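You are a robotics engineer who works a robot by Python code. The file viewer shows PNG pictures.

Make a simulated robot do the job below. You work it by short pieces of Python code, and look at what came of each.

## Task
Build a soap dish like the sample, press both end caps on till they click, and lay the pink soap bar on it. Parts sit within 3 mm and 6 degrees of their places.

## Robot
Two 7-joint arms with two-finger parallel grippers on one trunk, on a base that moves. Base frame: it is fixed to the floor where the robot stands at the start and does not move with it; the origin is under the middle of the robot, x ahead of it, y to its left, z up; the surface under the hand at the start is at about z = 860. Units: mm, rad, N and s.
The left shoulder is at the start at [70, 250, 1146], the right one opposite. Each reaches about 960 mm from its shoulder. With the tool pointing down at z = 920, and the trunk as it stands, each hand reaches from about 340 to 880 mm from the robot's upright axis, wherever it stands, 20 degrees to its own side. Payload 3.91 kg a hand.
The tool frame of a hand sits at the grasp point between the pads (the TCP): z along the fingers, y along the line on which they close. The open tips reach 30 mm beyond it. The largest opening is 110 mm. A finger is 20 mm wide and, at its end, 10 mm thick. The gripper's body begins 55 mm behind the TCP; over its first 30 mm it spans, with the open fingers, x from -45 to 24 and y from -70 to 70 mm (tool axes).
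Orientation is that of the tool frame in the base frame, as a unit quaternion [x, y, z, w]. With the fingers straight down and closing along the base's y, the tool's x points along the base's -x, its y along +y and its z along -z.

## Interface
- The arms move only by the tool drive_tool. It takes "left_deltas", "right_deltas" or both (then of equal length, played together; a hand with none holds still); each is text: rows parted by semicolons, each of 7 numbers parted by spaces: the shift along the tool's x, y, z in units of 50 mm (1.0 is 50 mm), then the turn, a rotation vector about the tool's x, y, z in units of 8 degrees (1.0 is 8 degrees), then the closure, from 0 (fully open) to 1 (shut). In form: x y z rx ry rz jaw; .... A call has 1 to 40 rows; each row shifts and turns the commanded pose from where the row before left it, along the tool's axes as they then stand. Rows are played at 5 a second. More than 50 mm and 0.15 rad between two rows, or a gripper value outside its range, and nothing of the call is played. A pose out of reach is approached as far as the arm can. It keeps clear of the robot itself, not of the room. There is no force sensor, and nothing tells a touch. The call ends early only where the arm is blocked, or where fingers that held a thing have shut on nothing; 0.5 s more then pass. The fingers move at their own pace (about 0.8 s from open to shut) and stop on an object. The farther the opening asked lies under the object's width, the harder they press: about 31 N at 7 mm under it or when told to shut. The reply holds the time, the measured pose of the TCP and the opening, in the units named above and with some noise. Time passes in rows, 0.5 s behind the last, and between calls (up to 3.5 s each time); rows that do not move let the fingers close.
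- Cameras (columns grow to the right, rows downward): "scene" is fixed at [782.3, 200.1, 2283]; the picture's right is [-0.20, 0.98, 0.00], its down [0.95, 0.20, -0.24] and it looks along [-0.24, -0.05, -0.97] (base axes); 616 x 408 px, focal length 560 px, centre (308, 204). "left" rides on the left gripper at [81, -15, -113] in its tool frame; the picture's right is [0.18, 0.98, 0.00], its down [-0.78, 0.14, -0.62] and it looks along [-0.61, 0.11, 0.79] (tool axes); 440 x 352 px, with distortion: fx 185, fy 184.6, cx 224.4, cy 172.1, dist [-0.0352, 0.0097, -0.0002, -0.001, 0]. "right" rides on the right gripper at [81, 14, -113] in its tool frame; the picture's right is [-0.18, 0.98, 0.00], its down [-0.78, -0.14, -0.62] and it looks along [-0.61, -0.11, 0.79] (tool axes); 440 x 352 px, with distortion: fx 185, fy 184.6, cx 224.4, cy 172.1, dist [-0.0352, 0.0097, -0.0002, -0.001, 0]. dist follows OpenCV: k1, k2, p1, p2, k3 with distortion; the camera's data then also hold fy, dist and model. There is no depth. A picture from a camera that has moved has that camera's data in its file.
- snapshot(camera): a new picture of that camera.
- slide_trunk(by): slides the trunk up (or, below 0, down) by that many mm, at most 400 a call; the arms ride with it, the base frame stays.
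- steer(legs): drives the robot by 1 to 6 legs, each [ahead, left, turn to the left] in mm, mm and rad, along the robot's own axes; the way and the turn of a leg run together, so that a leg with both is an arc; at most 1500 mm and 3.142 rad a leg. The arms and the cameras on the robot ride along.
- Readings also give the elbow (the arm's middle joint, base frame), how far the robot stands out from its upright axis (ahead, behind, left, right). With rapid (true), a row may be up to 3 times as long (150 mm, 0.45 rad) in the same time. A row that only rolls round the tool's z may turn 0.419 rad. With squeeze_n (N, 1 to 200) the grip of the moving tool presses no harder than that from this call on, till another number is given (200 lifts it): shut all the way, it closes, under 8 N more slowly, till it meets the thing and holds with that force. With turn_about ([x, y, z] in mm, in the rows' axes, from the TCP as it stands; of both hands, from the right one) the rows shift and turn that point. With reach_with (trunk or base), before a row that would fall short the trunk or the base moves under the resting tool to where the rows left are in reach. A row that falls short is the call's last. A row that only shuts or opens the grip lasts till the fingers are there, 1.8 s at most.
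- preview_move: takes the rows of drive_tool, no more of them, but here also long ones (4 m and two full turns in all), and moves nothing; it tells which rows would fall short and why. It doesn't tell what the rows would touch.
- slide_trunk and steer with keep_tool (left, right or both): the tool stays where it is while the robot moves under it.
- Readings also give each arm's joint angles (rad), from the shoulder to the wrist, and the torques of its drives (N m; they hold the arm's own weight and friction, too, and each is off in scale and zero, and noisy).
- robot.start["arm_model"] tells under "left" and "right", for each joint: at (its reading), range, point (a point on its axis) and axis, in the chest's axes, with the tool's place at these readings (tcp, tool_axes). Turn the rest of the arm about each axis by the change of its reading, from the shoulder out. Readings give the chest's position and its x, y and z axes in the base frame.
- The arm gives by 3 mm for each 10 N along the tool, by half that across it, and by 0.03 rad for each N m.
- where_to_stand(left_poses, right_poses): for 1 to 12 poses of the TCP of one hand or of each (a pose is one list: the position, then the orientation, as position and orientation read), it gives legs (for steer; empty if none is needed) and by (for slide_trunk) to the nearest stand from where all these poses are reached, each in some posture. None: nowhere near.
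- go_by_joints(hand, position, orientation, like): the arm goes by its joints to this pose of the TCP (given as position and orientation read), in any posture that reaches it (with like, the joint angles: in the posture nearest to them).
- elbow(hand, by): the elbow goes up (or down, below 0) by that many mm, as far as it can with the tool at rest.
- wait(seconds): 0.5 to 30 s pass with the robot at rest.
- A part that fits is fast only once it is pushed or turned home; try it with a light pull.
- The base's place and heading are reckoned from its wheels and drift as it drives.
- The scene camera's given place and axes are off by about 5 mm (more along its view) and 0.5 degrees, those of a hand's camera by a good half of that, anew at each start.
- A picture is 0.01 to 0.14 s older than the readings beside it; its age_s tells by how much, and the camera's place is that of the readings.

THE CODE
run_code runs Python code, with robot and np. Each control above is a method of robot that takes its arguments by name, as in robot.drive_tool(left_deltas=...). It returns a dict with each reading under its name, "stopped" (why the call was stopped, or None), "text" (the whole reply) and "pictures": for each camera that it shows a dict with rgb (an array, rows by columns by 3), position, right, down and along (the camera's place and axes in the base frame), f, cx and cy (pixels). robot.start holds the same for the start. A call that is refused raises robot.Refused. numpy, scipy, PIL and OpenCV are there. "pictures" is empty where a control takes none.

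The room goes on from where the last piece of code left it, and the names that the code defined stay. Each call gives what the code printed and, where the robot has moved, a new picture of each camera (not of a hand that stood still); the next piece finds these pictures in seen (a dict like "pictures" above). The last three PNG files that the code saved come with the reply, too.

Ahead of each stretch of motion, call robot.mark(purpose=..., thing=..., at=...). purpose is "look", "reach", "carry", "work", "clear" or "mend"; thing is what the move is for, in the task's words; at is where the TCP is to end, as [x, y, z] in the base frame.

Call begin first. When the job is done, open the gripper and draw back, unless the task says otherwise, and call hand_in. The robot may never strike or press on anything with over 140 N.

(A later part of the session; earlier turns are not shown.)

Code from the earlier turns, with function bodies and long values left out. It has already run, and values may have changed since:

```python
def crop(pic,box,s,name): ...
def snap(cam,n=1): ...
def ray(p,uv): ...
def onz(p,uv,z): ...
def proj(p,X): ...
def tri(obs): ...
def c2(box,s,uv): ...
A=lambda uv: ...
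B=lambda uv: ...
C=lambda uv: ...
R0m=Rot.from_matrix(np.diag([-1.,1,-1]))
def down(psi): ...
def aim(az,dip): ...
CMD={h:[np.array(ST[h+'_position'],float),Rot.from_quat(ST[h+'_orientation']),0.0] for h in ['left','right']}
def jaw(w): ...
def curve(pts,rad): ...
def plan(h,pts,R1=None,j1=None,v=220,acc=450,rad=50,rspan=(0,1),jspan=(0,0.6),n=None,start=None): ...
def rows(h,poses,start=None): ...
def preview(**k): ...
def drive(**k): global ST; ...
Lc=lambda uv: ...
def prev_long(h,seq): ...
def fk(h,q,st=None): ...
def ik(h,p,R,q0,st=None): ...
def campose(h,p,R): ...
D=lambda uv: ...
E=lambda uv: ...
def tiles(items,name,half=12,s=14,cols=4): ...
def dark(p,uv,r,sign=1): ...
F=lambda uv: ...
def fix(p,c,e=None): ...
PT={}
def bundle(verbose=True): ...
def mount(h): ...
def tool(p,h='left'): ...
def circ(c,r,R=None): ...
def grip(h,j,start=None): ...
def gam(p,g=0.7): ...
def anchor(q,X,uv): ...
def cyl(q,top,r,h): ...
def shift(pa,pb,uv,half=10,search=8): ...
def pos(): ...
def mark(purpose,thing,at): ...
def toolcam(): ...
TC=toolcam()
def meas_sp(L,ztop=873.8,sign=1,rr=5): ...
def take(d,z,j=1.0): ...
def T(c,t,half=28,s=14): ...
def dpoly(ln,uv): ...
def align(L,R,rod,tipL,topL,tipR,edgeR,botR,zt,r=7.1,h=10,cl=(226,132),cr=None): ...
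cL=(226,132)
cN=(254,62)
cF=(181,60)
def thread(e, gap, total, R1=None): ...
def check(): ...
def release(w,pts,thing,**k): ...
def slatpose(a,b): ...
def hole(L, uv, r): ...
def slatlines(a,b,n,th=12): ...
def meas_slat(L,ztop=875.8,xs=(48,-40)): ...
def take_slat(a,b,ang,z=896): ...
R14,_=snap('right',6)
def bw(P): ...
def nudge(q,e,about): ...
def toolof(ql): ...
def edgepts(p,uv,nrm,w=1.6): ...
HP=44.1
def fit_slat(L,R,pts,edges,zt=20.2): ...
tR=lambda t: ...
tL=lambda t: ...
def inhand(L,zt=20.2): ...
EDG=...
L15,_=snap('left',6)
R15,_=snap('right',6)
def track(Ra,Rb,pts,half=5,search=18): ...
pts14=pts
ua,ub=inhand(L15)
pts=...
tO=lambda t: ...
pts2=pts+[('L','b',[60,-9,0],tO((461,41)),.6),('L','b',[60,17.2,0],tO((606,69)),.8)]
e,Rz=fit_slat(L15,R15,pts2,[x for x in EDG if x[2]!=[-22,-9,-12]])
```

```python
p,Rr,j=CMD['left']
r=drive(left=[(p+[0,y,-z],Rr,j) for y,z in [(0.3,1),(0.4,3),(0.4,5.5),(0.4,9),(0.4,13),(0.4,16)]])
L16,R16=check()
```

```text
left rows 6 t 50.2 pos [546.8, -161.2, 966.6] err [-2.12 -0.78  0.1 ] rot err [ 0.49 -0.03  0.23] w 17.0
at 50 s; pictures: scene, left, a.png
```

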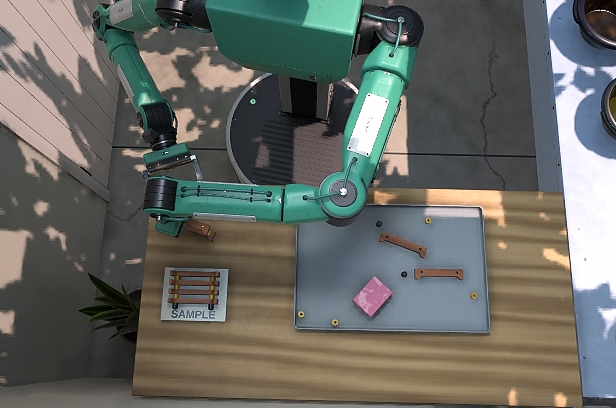

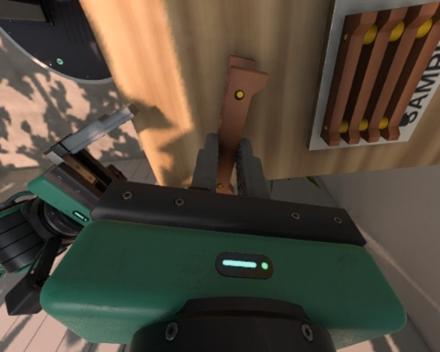

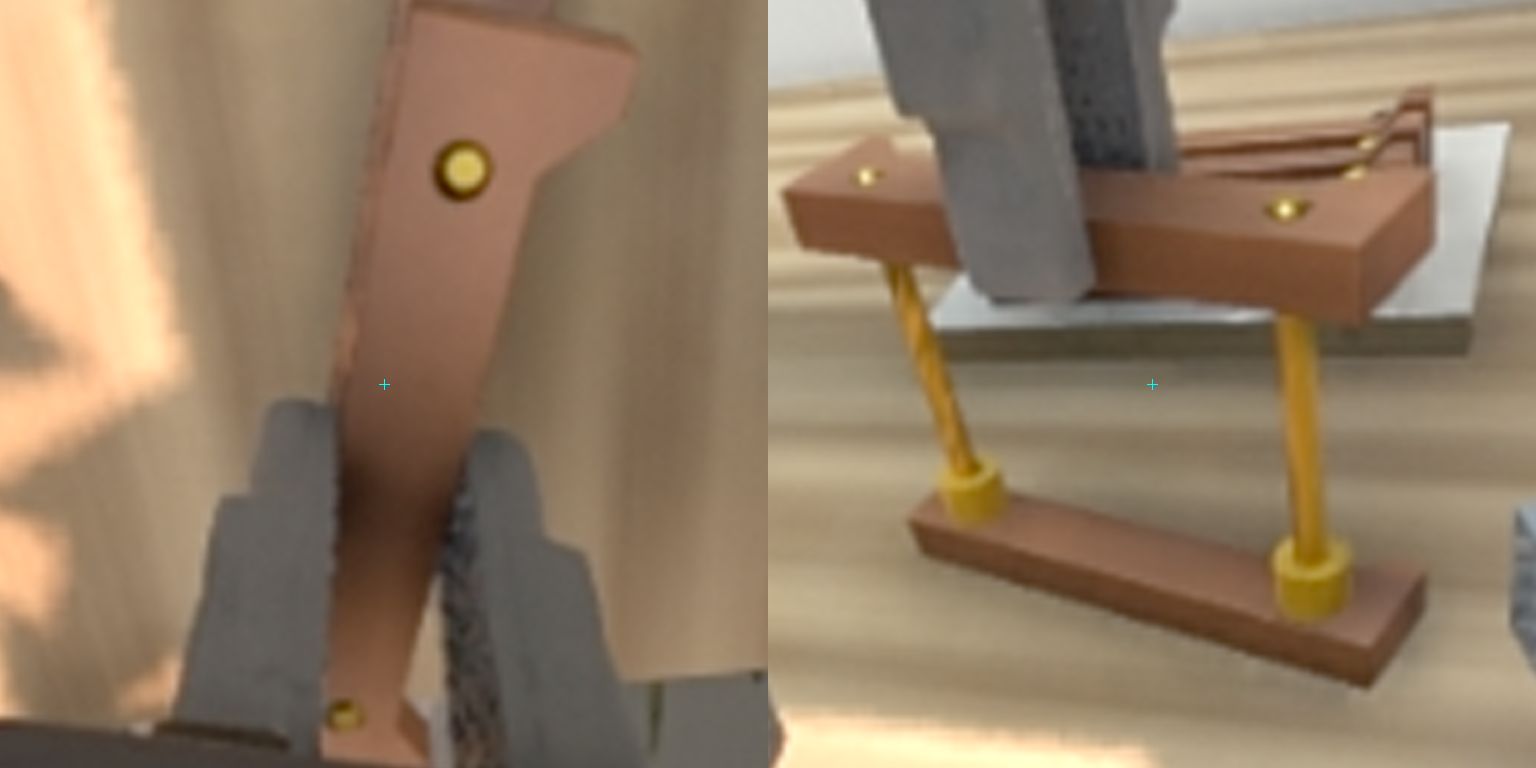

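```python
r=drive(left=plan('left',[pos()+[0,0,-53]],v=70,acc=200))
assert abs(r['left_position'][2]-pos()[2])<3
SLATCMD=(pos(),CMD['left'][1]); print(SLATCMD[0],(SLATCMD[1]*R0m.inv()).as_euler('zyx',degrees=True))
r=release(32,[np.r_[pos()[:2],990]],'slat')
L17,R17=check(); import shutil; shutil.copy('a.png','b.png')
tg=np.r_[PT['sp5'][:2],917]+[1.2,0,0]
mark('reach','spacer',np.r_[PT['sp5'][:2],897])
ps=plan('left',[tg+[-10,-20,70],tg],down(-79),jaw(28),rad=65,rspan=(0.05,0.92),jspan=(0.4,0.45))
t=preview(left=ps); print(t); assert 'every' in t
r=drive(left=ps)
L18,_=snap('left',4); d=meas_sp(L18)
```

```text
left rows 6 t 51.9 pos [547.4, -160.8, 912.5] err [-1.52 -0.38 -1.  ] rot err [ 0.49 -0.03  0.23] w 17.0
[ 548.92 -160.42  913.5 ] [-96.23   0.    -0.  ]
left rows 6 t 53.7 pos [547.5, -160.0, 990.8] err [-1.42  0.42  0.8 ] rot err [ 0.49 -0.03  0.23] w 32.0
every row is in reach
left rows 12 t 57.0 pos [702.4, 163.3, 918.5] err [-2.22  0.41  1.5 ] rot err [ 0.1  -0.23 -0.13] w 27.8
uv [225.43 139.09] tool [-0.34 -1.01 43.2 ] world shift [-0.92 -0.52  0.  ]
at 57 s; pictures: scene, left, b.png, a.png
```

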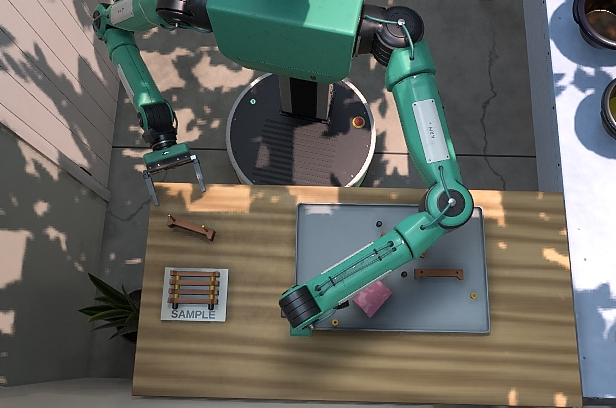

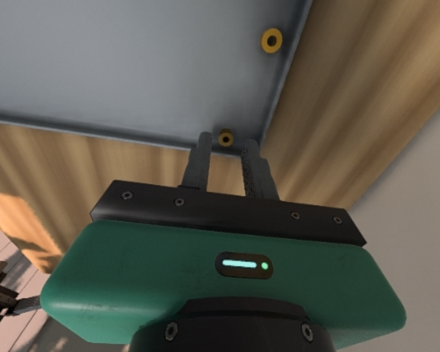

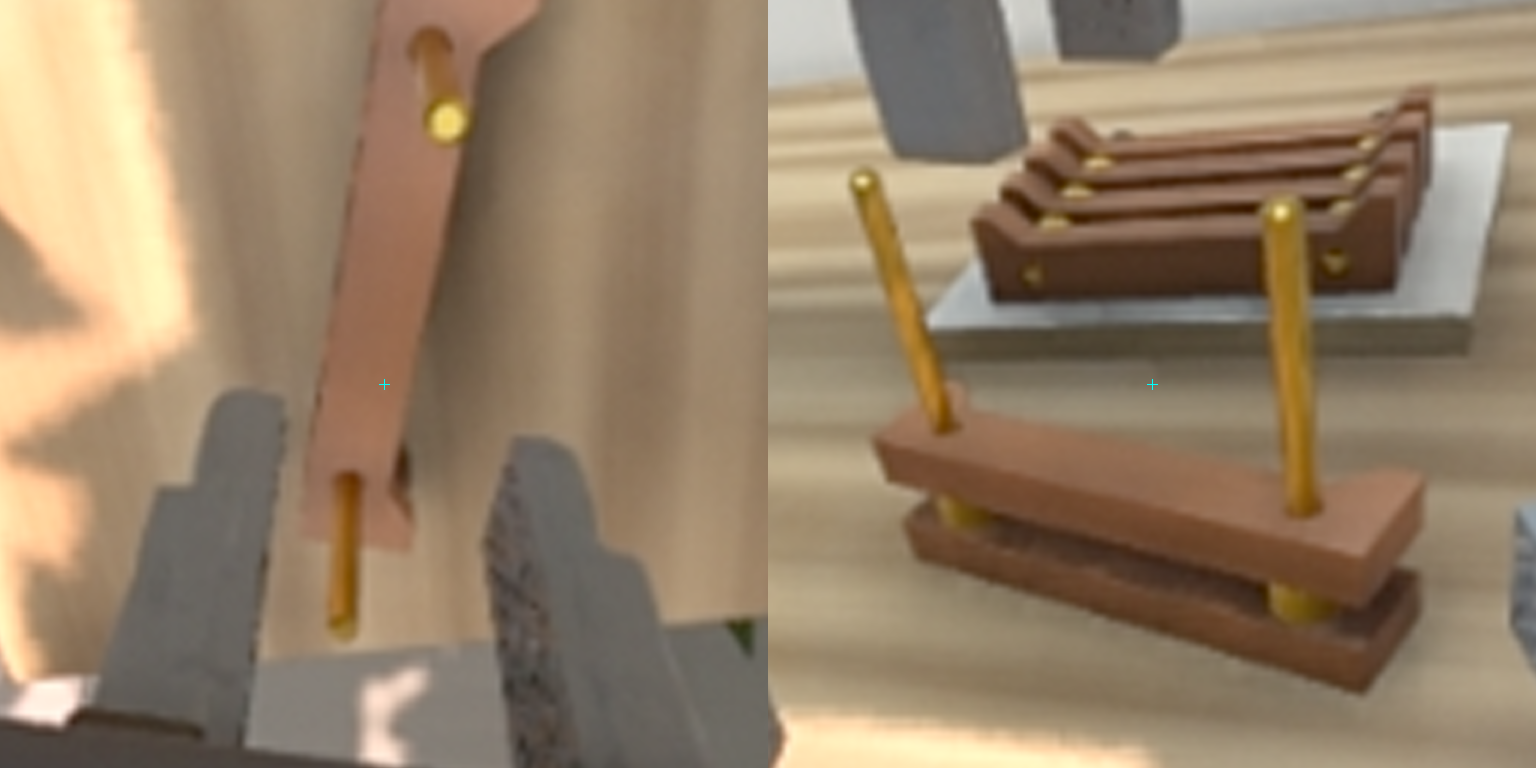

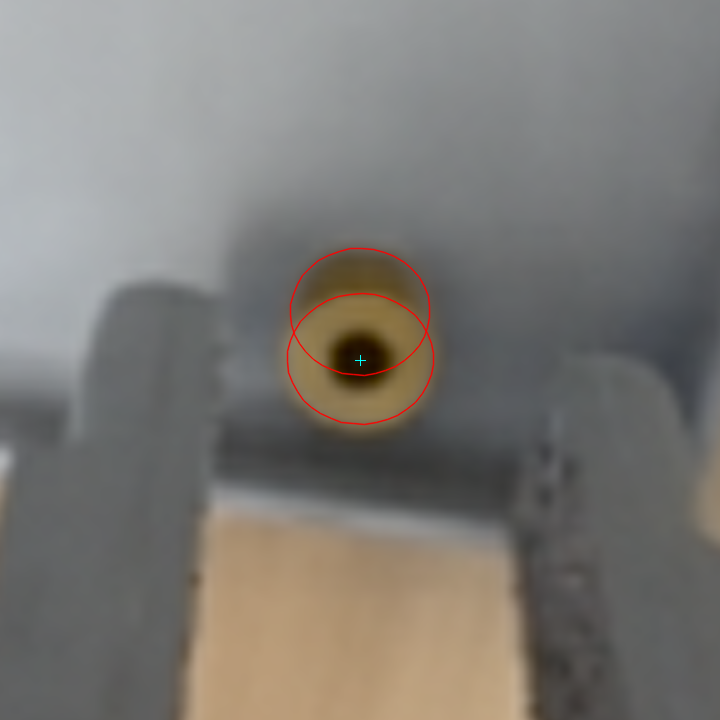

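```python
tK=lambda t:T((226,130),t,64,6)
def rods_cmd(p,Rr,uf,un):
    zt=p[2]-943.4; f=p+Rr.apply(onz(TC,uf,zt)); n=p+Rr.apply(onz(TC,un,zt)); print('far',f,'near',n,np.linalg.norm(f-n)); return f,n
RF,RN=rods_cmd(np.r_[SLATCMD[0][:2],990],SLATCMD[1],tK((446,119)),tK((343,627)))
u6=dark(L18,(272,41),7); SP6=pos()+CMD['left'][1].apply(onz(TC,u6,43.5)); print('sp6',SP6)
def to_rod(rod,psi,z=998,thing='spacer',zend=927,xh=0.9):
    tg=np.r_[(rod-down(psi).apply([xh,0,0]))[:2],z]; v=pos()-tg; v[2]=0; v/=np.linalg.norm(v)
    mark('carry',thing,np.r_[tg[:2],zend])
    ps=plan('left',[pos()+[0,0,70],tg+v*150+[0,0,12],tg+[0,0,12],tg],down(psi),rad=[60,60,12],rspan=(0.08,0.92))
    t=preview(left=ps); print(t); assert 'every' in t
    return drive(left=ps)
r=take(d,896.5)
L19,_=snap('left',4); d=meas_sp(L19)
assert 10<r['left_gripper_width']<16
r=to_rod(RF,-96)
L20,_=snap('left',6); R20,_=snap('right',6)
tiles([(gam(L20),cL),(gam(R20),cF)],'a.png',half=28,s=14)
```

```text
far [ 553.31 -112.94  943.4 ] near [ 544.   -201.74  943.4 ] 89.283729732885
sp6 [705.25 247.19 873.5 ]
left rows 5 t 58.6 pos [703.5, 162.1, 897.8] err [-0.37  0.62  1.3 ] rot err [ 0.18 -0.15  0.03] w 12.9
uv [227.6  149.75] tool [ 0.49  0.69 22.7 ] world shift [0.58 0.61 0.  ]
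every row is in reach
left rows 12 t 61.5 pos [551.2, -115.3, 995.2] err [-2.02 -1.46 -2.8 ] rot err [ 0.18  0.32 -0.  ] w 12.9
at 61 s; pictures: scene, left, a.png
```

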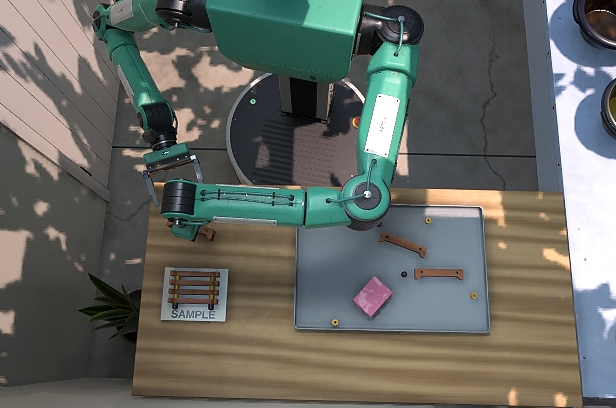

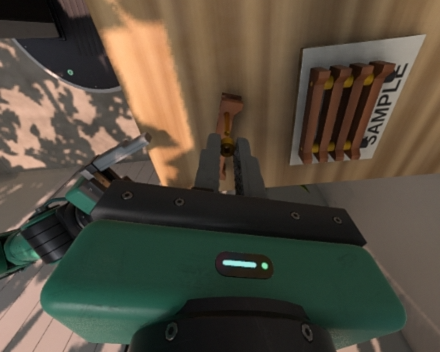

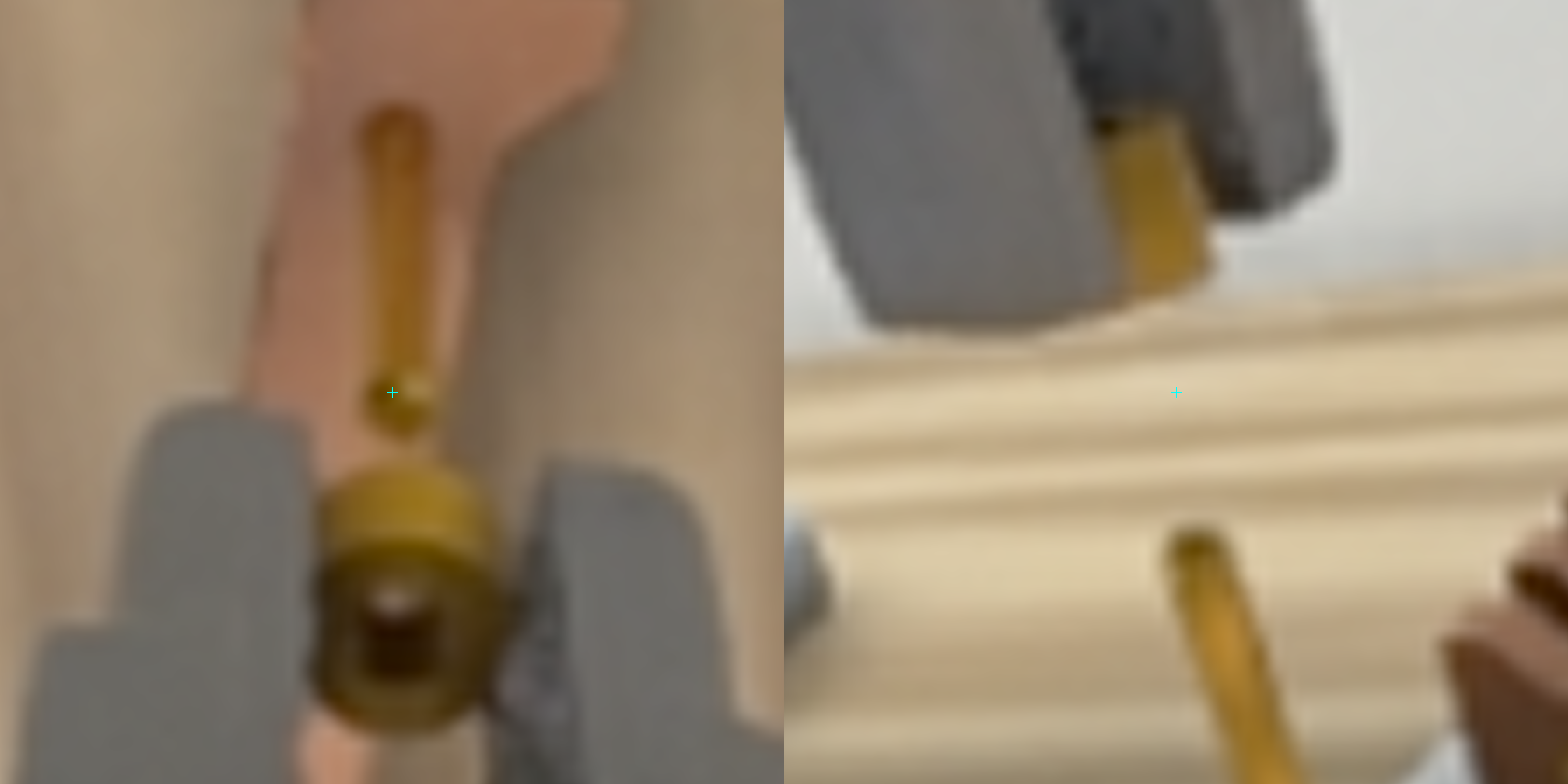

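```python
e=align(L20,R20,'ftip',T(cL,(402,398)),T(cL,(404,637)),T(cF,(1203,560)),T(cF,(1199,200)),T(cF,(1165,294)),974.0)
def put(e,seat,h=10):
    assert np.linalg.norm(e[:2])<3
    bot=943.4+e[2]-h; ps=thread(e,bot-946.4,bot-seat-1.2)
    t=preview(left=ps); assert 'every' in t,t
    r=drive(left=ps); shutil.copy('a.png','b.png'); print(pos()); return check()
L21,R21=put(e,891.2)
```

```text
left only [ 0.14 -1.43 30.6 ]
both [ 0.11 -1.31 30.47] res [-0.12 -0.34  0.34  0.25 -0.13] top z 973.8690727514927
left rows 13 t 64.5 pos [550.7, -114.7, 924.1] err [-2.41 -2.17 -2.43] rot err [ 0.18  0.32 -0.  ] w 12.9
[ 553.11 -112.53  926.53]
at 64 s; pictures: scene, left, b.png, a.png
```

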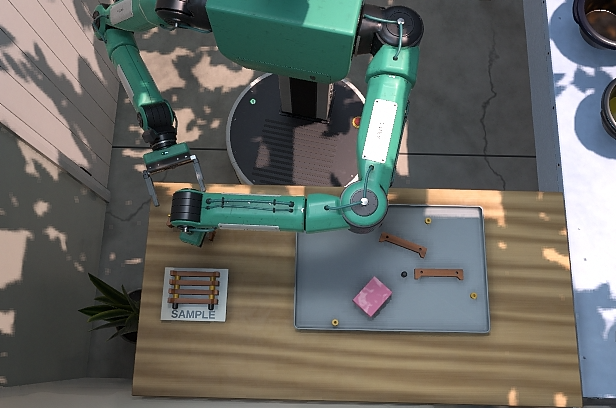

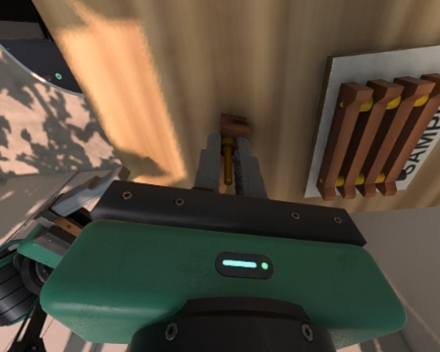

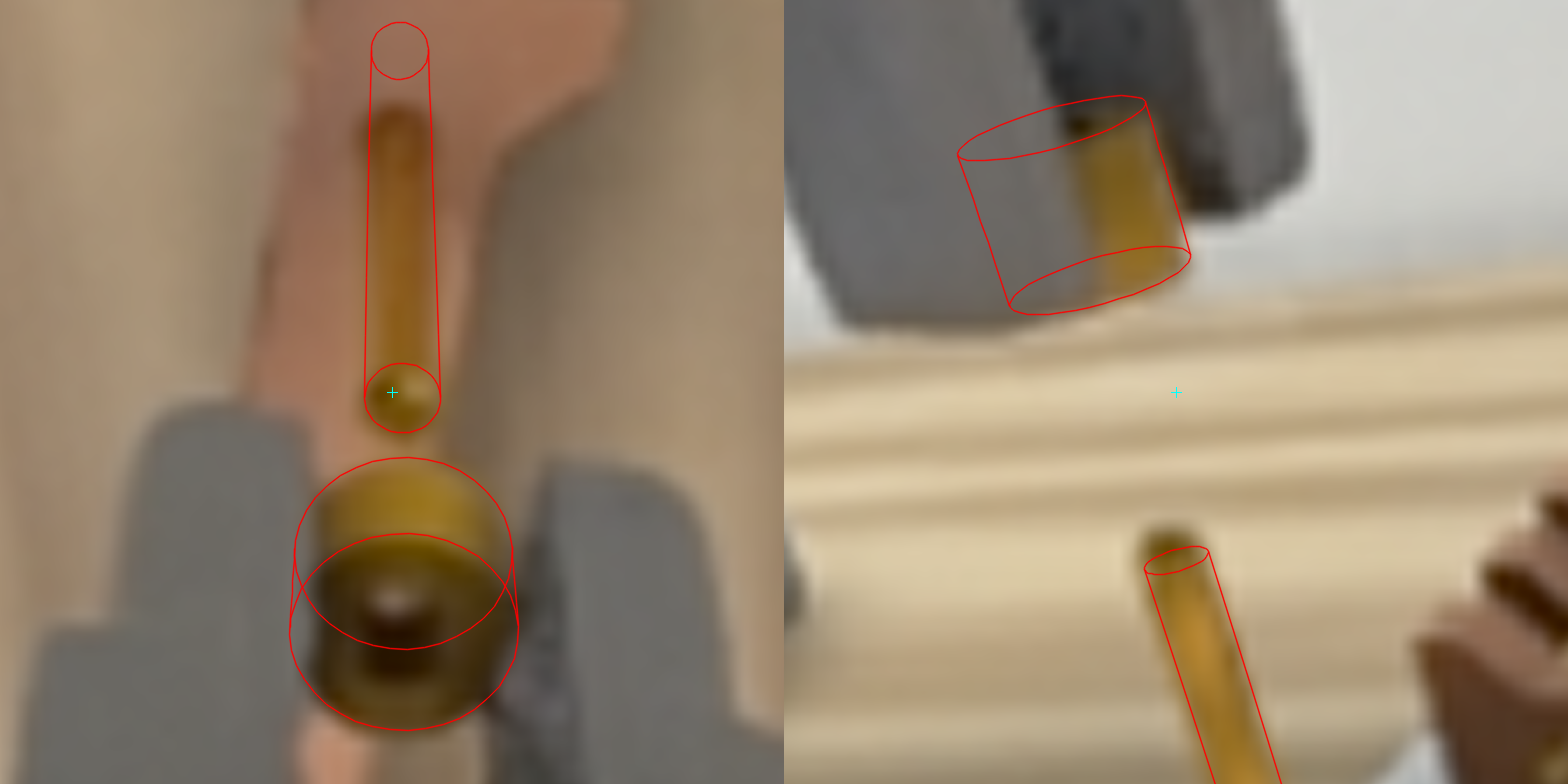

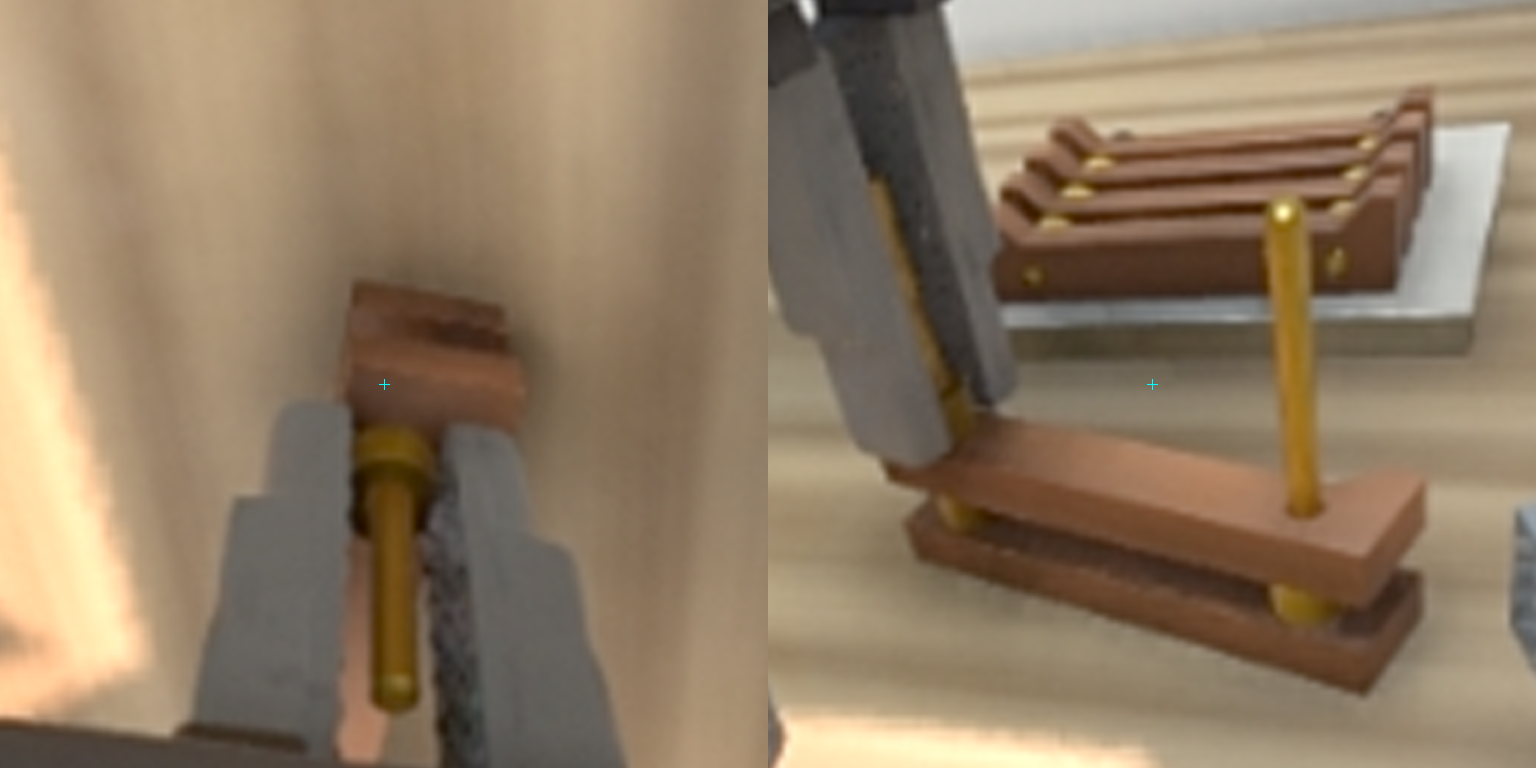

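```python
RF=pos()+CMD['left'][1].apply([0.4,0,0])
r=release(28,[np.r_[pos()[:2],962],np.r_[pos()[:2]+[2,20],988]],'spacer',rad=25)
def to_part(xy,psi,thing,z=917,w=None,zend=897):
    tg=np.r_[xy[:2],z]; v=pos()-tg; v[2]=0; v/=np.linalg.norm(v)
    mark('reach',thing,np.r_[xy[:2],zend])
    ps=plan('left',[tg+v*20+[0,0,72],tg],down(psi),None if w is None else jaw(w),rad=65,rspan=(0.05,0.92),jspan=(0.4,0.42),v=240)
    t=preview(left=ps); assert 'every' in t,t
    return drive(left=ps)
r=to_part(SP6,11,'spacer')
L22,_=snap('left',4); d=meas_sp(L22)
```

```text
left rows 5 t 66.1 pos [554.4, -94.1, 987.5] err [-0.71 -1.57 -0.5 ] rot err [ 0.26  0.23 -0.  ] w 28.1
left rows 23 t 71.0 pos [702.8, 247.7, 918.0] err [-2.45  0.51  1.  ] rot err [ 0.11  0.01 -0.33] w 28.1
uv [225.57 139.05] tool [-0.27 -0.88 43.2 ] world shift [ 0.44 -0.81  0.  ]
at 71 s; pictures: scene, left, a.png
```

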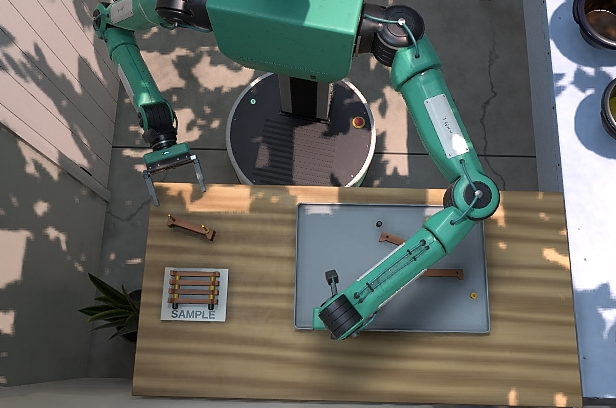

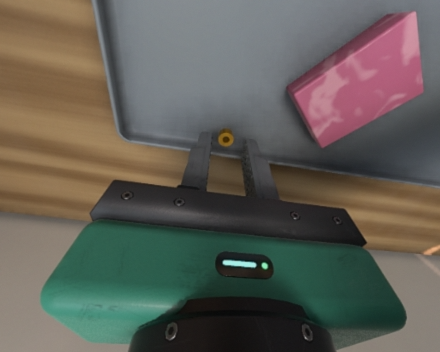

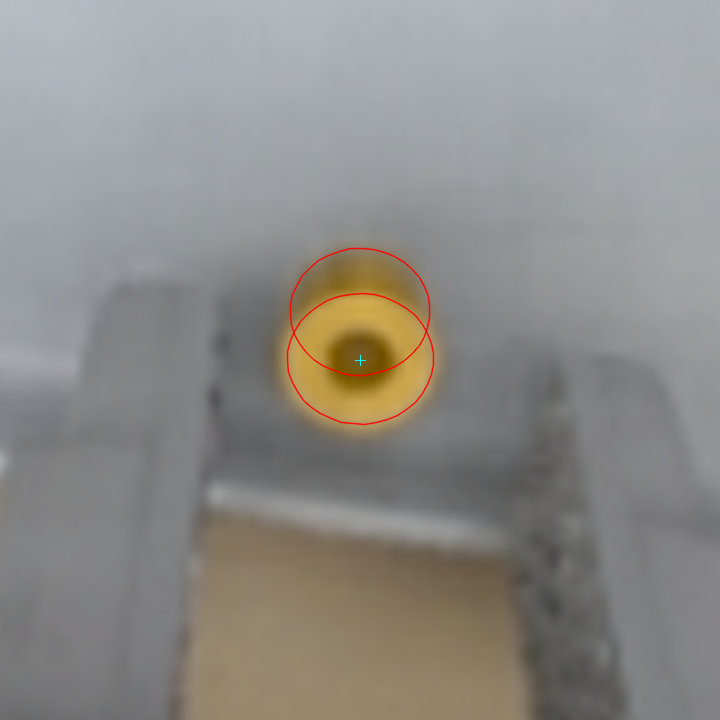

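```python
r=take(d,896.8)
L23,_=snap('left',4); d=meas_sp(L23)
assert 10<r['left_gripper_width']<16
r=to_rod(RN+[0.3,0.5,0],-25)
L24,_=snap('left',6); R24,_=snap('right',6)
tiles([(gam(L24),cL),(gam(R24),cN)],'a.png',half=28,s=14)
```

```text
left rows 5 t 72.6 pos [704.4, 246.4, 898.8] err [-2.17 -0.15  2.  ] rot err [0.09 0.24 0.14] w 13.2
uv [226.64 148.91] tool [ 1.   -0.25 23.  ] world shift [-0.93 -0.44  0.  ]
every row is in reach
left rows 15 t 76.0 pos [543.6, -203.0, 997.7] err [-1.52 -1.38 -0.3 ] rot err [-0.04  0.36  0.04] w 13.3
at 76 s; pictures: scene, left, a.png
```

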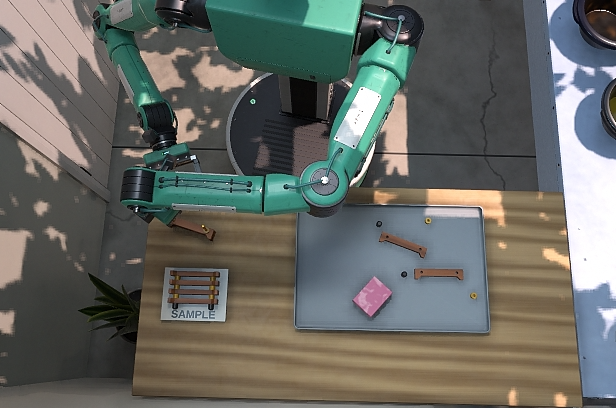

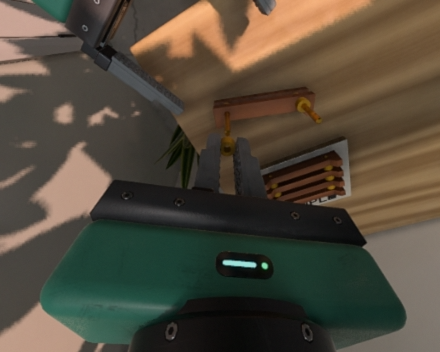

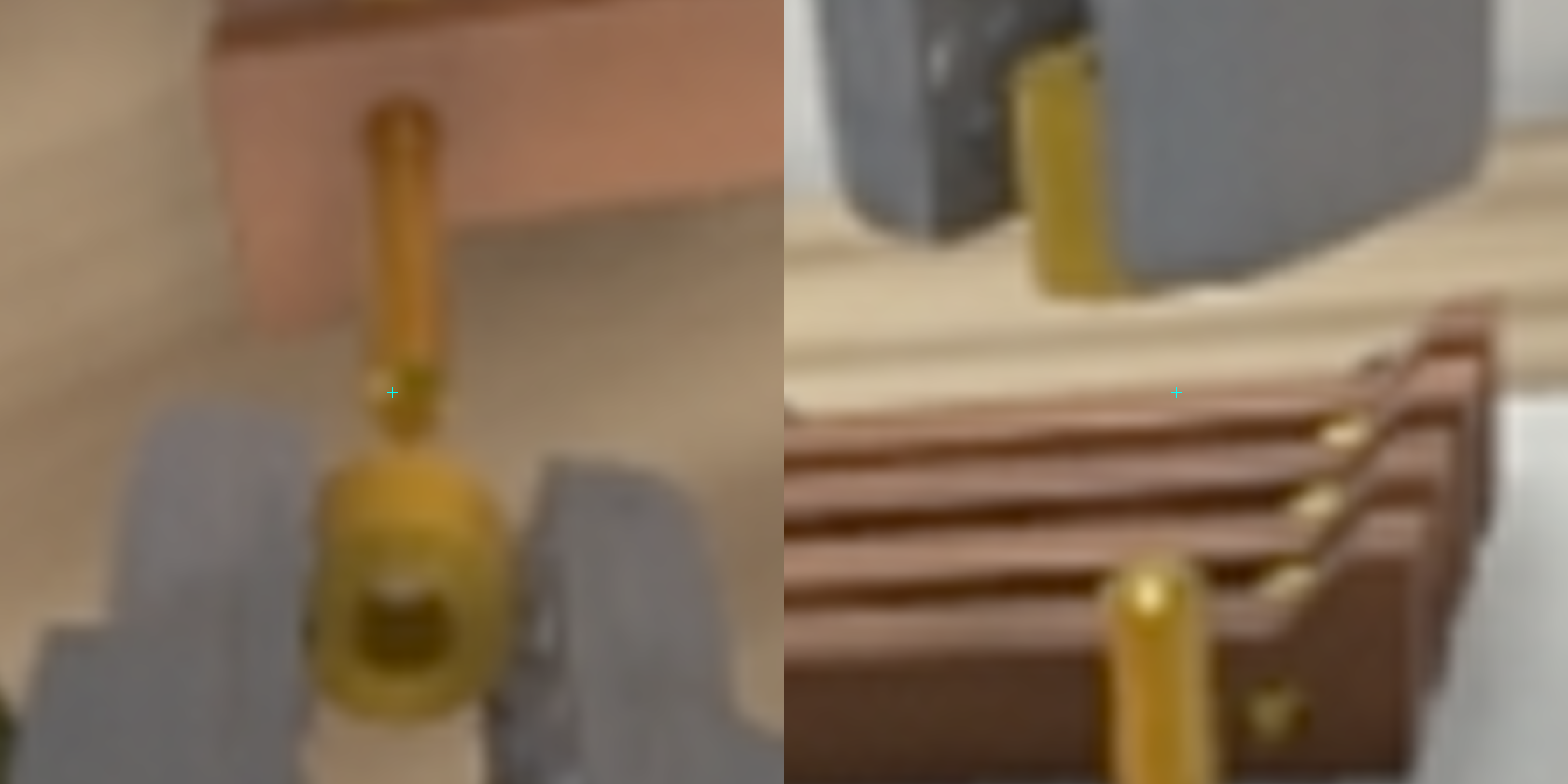

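```python
e=align(L24,R24,'ntip',T(cL,(406,402)),T(cL,(406,626)),T(cN,(1157,604)),T(cN,(1025,200)),T(cN,(1100,298)),974.0)
L25,R25=put(e,891.2)
```

```text
left only [ 0.41 -0.36 30.68]
both [ 1.02 -0.55 30.03] res [-0.2   0.41 -0.38  0.11 -0.65] top z 973.3500663506663
left rows 13 t 79.2 pos [542.0, -203.4, 926.8] err [-2.1  -2.33 -0.17] rot err [ 0.22 -0.05  0.04] w 13.2
[ 544.1  -201.07  926.97]
at 79 s; pictures: scene, left, b.png, a.png
```

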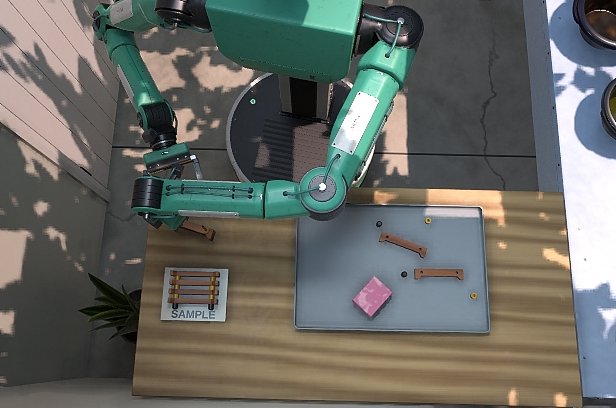

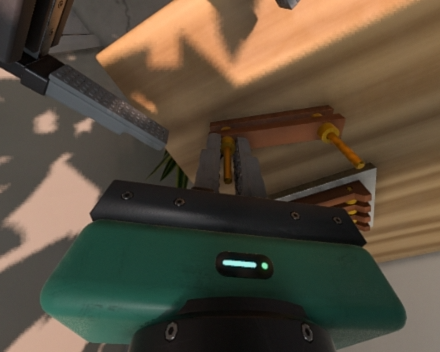

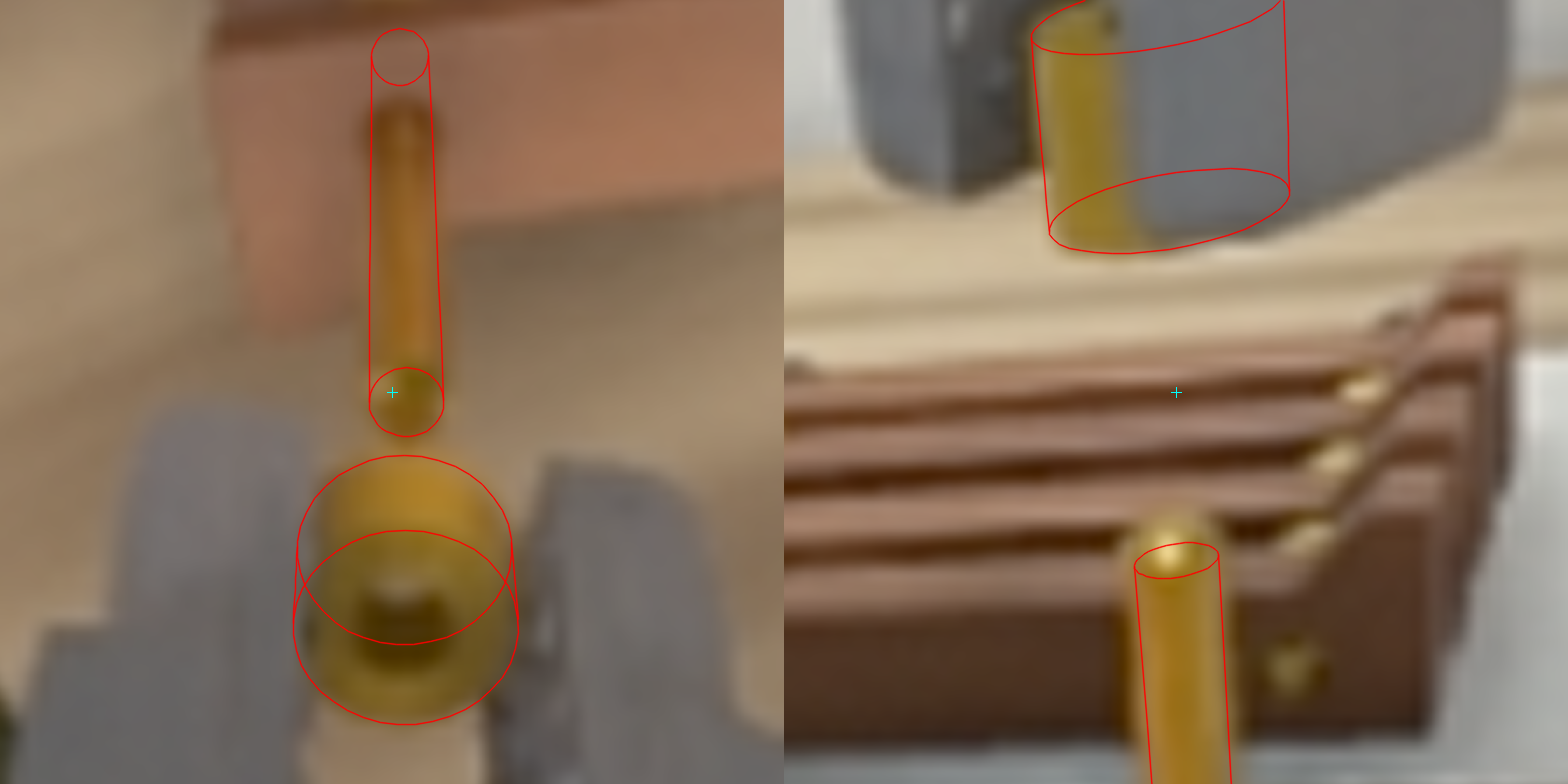

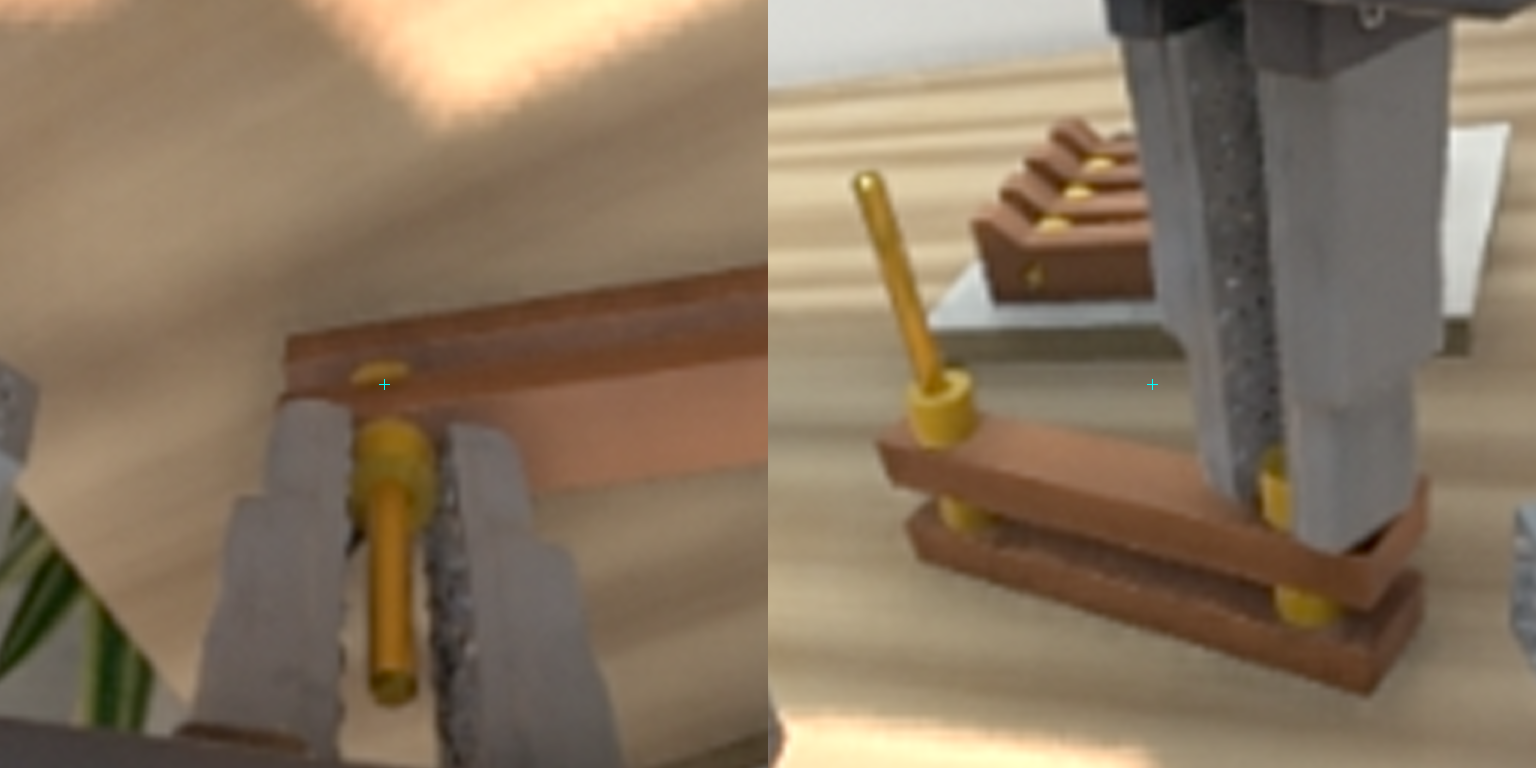

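```python
RN=pos()+CMD['left'][1].apply([0.9,0,0])
r=release(34,[np.r_[pos()[:2],990]],'spacer')
c,psi=slatpose('s2b','s2a'); print(c,psi)
r=to_part(c+[1.3,-0.4,0]+down(psi).apply([-4,0,0]),psi,'slat',z=918)
L26,_=snap('left',5); R26,_=snap('right',6)
a,b,ang,ua,ub=meas_slat(L26)
```

```text
left rows 5 t 81.4 pos [542.0, -201.7, 987.9] err [-2.1  -0.63 -2.1 ] rot err [ 0.31 -0.19  0.04] w 34.0
[475.43 378.49 875.78] -98.80850880497425
left rows 16 t 85.8 pos [474.1, 375.4, 920.0] err [-2.01  1.26  2.  ] rot err [ 0.32 -0.02  0.05] w 34.0
holes [238.95  87.36] [220.39 171.93] [47.88  1.1  42.2 ] [-39.93   0.78  42.2 ] pitch 87.81385462012143 ang 0.20464470189142728
at 86 s; pictures: scene, left, a.png
```

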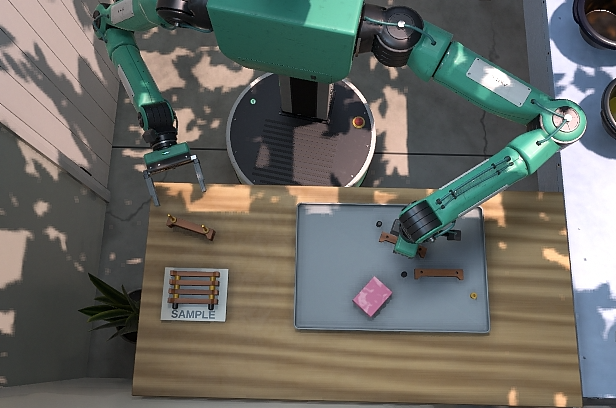

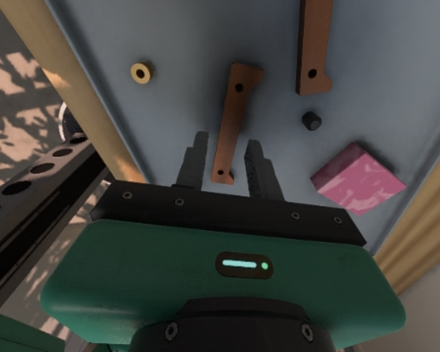

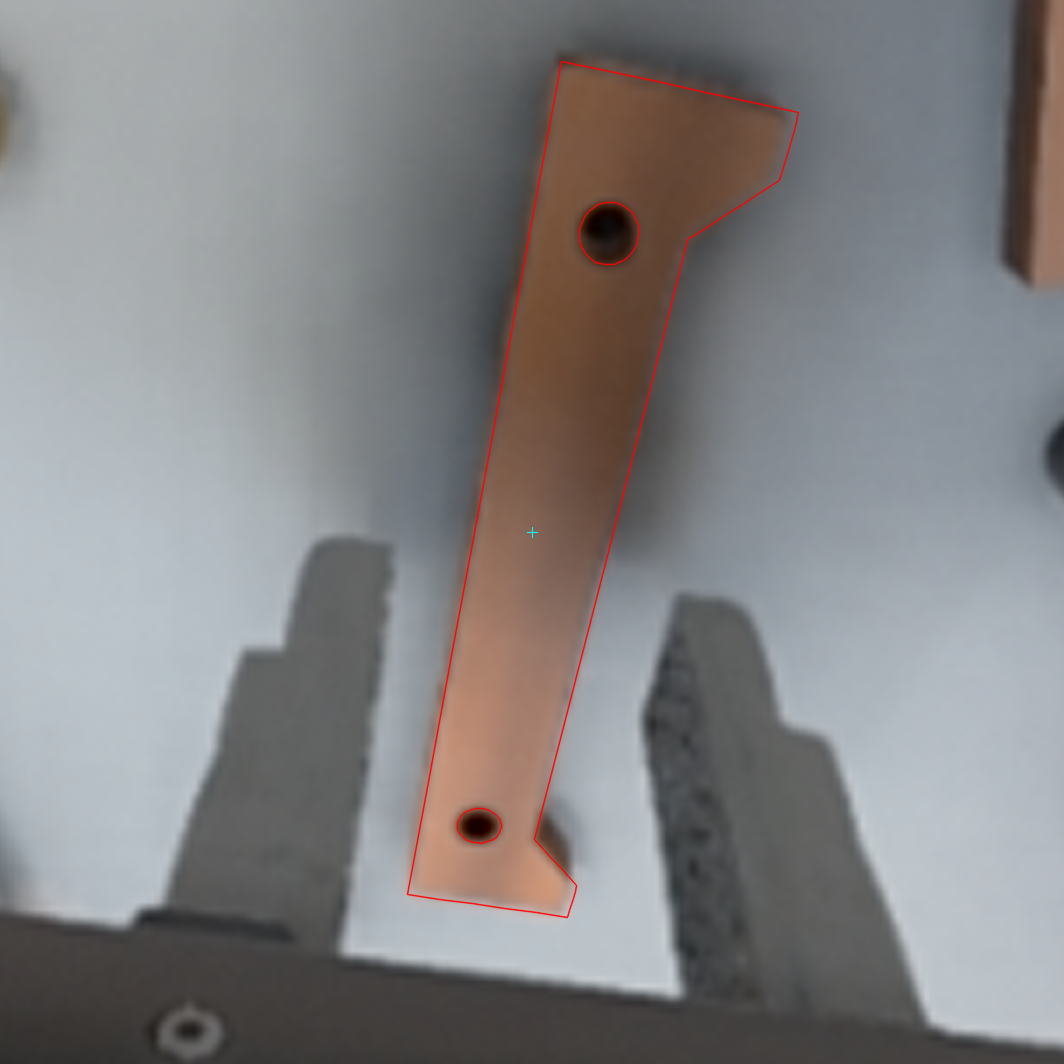

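```python
w=lambda uv,z:pos()+CMD['left'][1].apply(onz(TC,uv,pos()[2]+0.7-z))
SP3=w(dark(L26,(140.5,74),6),873.8); S3A=w(dark(L26,(312,73),6),875.8); print(SP3,S3A,PT['sp3'],PT['s3a'])
r=take_slat(a,b,ang)
L27,_=snap('left',4); ua,ub=inhand(L27); a=onz(TC,ua,21); b=onz(TC,ub,21); print(a,b)
assert 14<r['left_gripper_width']<20 and abs(a[1])<1.5 and abs(b[1])<1.5
def slat_over(a,b,psi,zend):
    tg=np.r_[((RF+RN)/2-down(psi).apply((a+b)/2))[:2],988]; print(tg)
    v=pos()-tg; v[2]=0; v/=np.linalg.norm(v)
    mark('carry','slat',np.r_[tg[:2],zend])
    ps=plan('left',[pos()+[0,0,75],tg+v*220+[0,0,14],tg+[0,0,14],tg],down(psi),rad=[60,60,14],rspan=(0.1,0.9))
    t=preview(left=ps); assert 'every' in t,t
    return drive(left=ps)
r=slat_over(a,b,-96.25,935)
L28,_=snap('left',6); R28,_=snap('right',6)
tiles([(gam(L28),(238,90))],'a.png',half=45,s=10)
tiles([(gam(R28),(222,95))],'b.png',half=70,s=8)
```

```text
[406.31 429.4  873.1 ] [540.5 433.6 875.1] [403.76 430.4  873.76] [538.38 434.74 875.8 ]
left rows 5 t 87.3 pos [473.8, 374.2, 897.9] err [-3.24  0.23  1.9 ] rot err [0.34 0.14 0.25] w 16.7
[48.76  0.07 21.  ] [-39.4   -0.35  21.  ]
[ 547.85 -161.08  988.  ]
left rows 17 t 91.8 pos [547.0, -160.9, 987.0] err [-0.85  0.18 -1.  ] rot err [0.25 0.07 0.09] w 16.7
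at 92 s; pictures: scene, left, a.png, b.png
```

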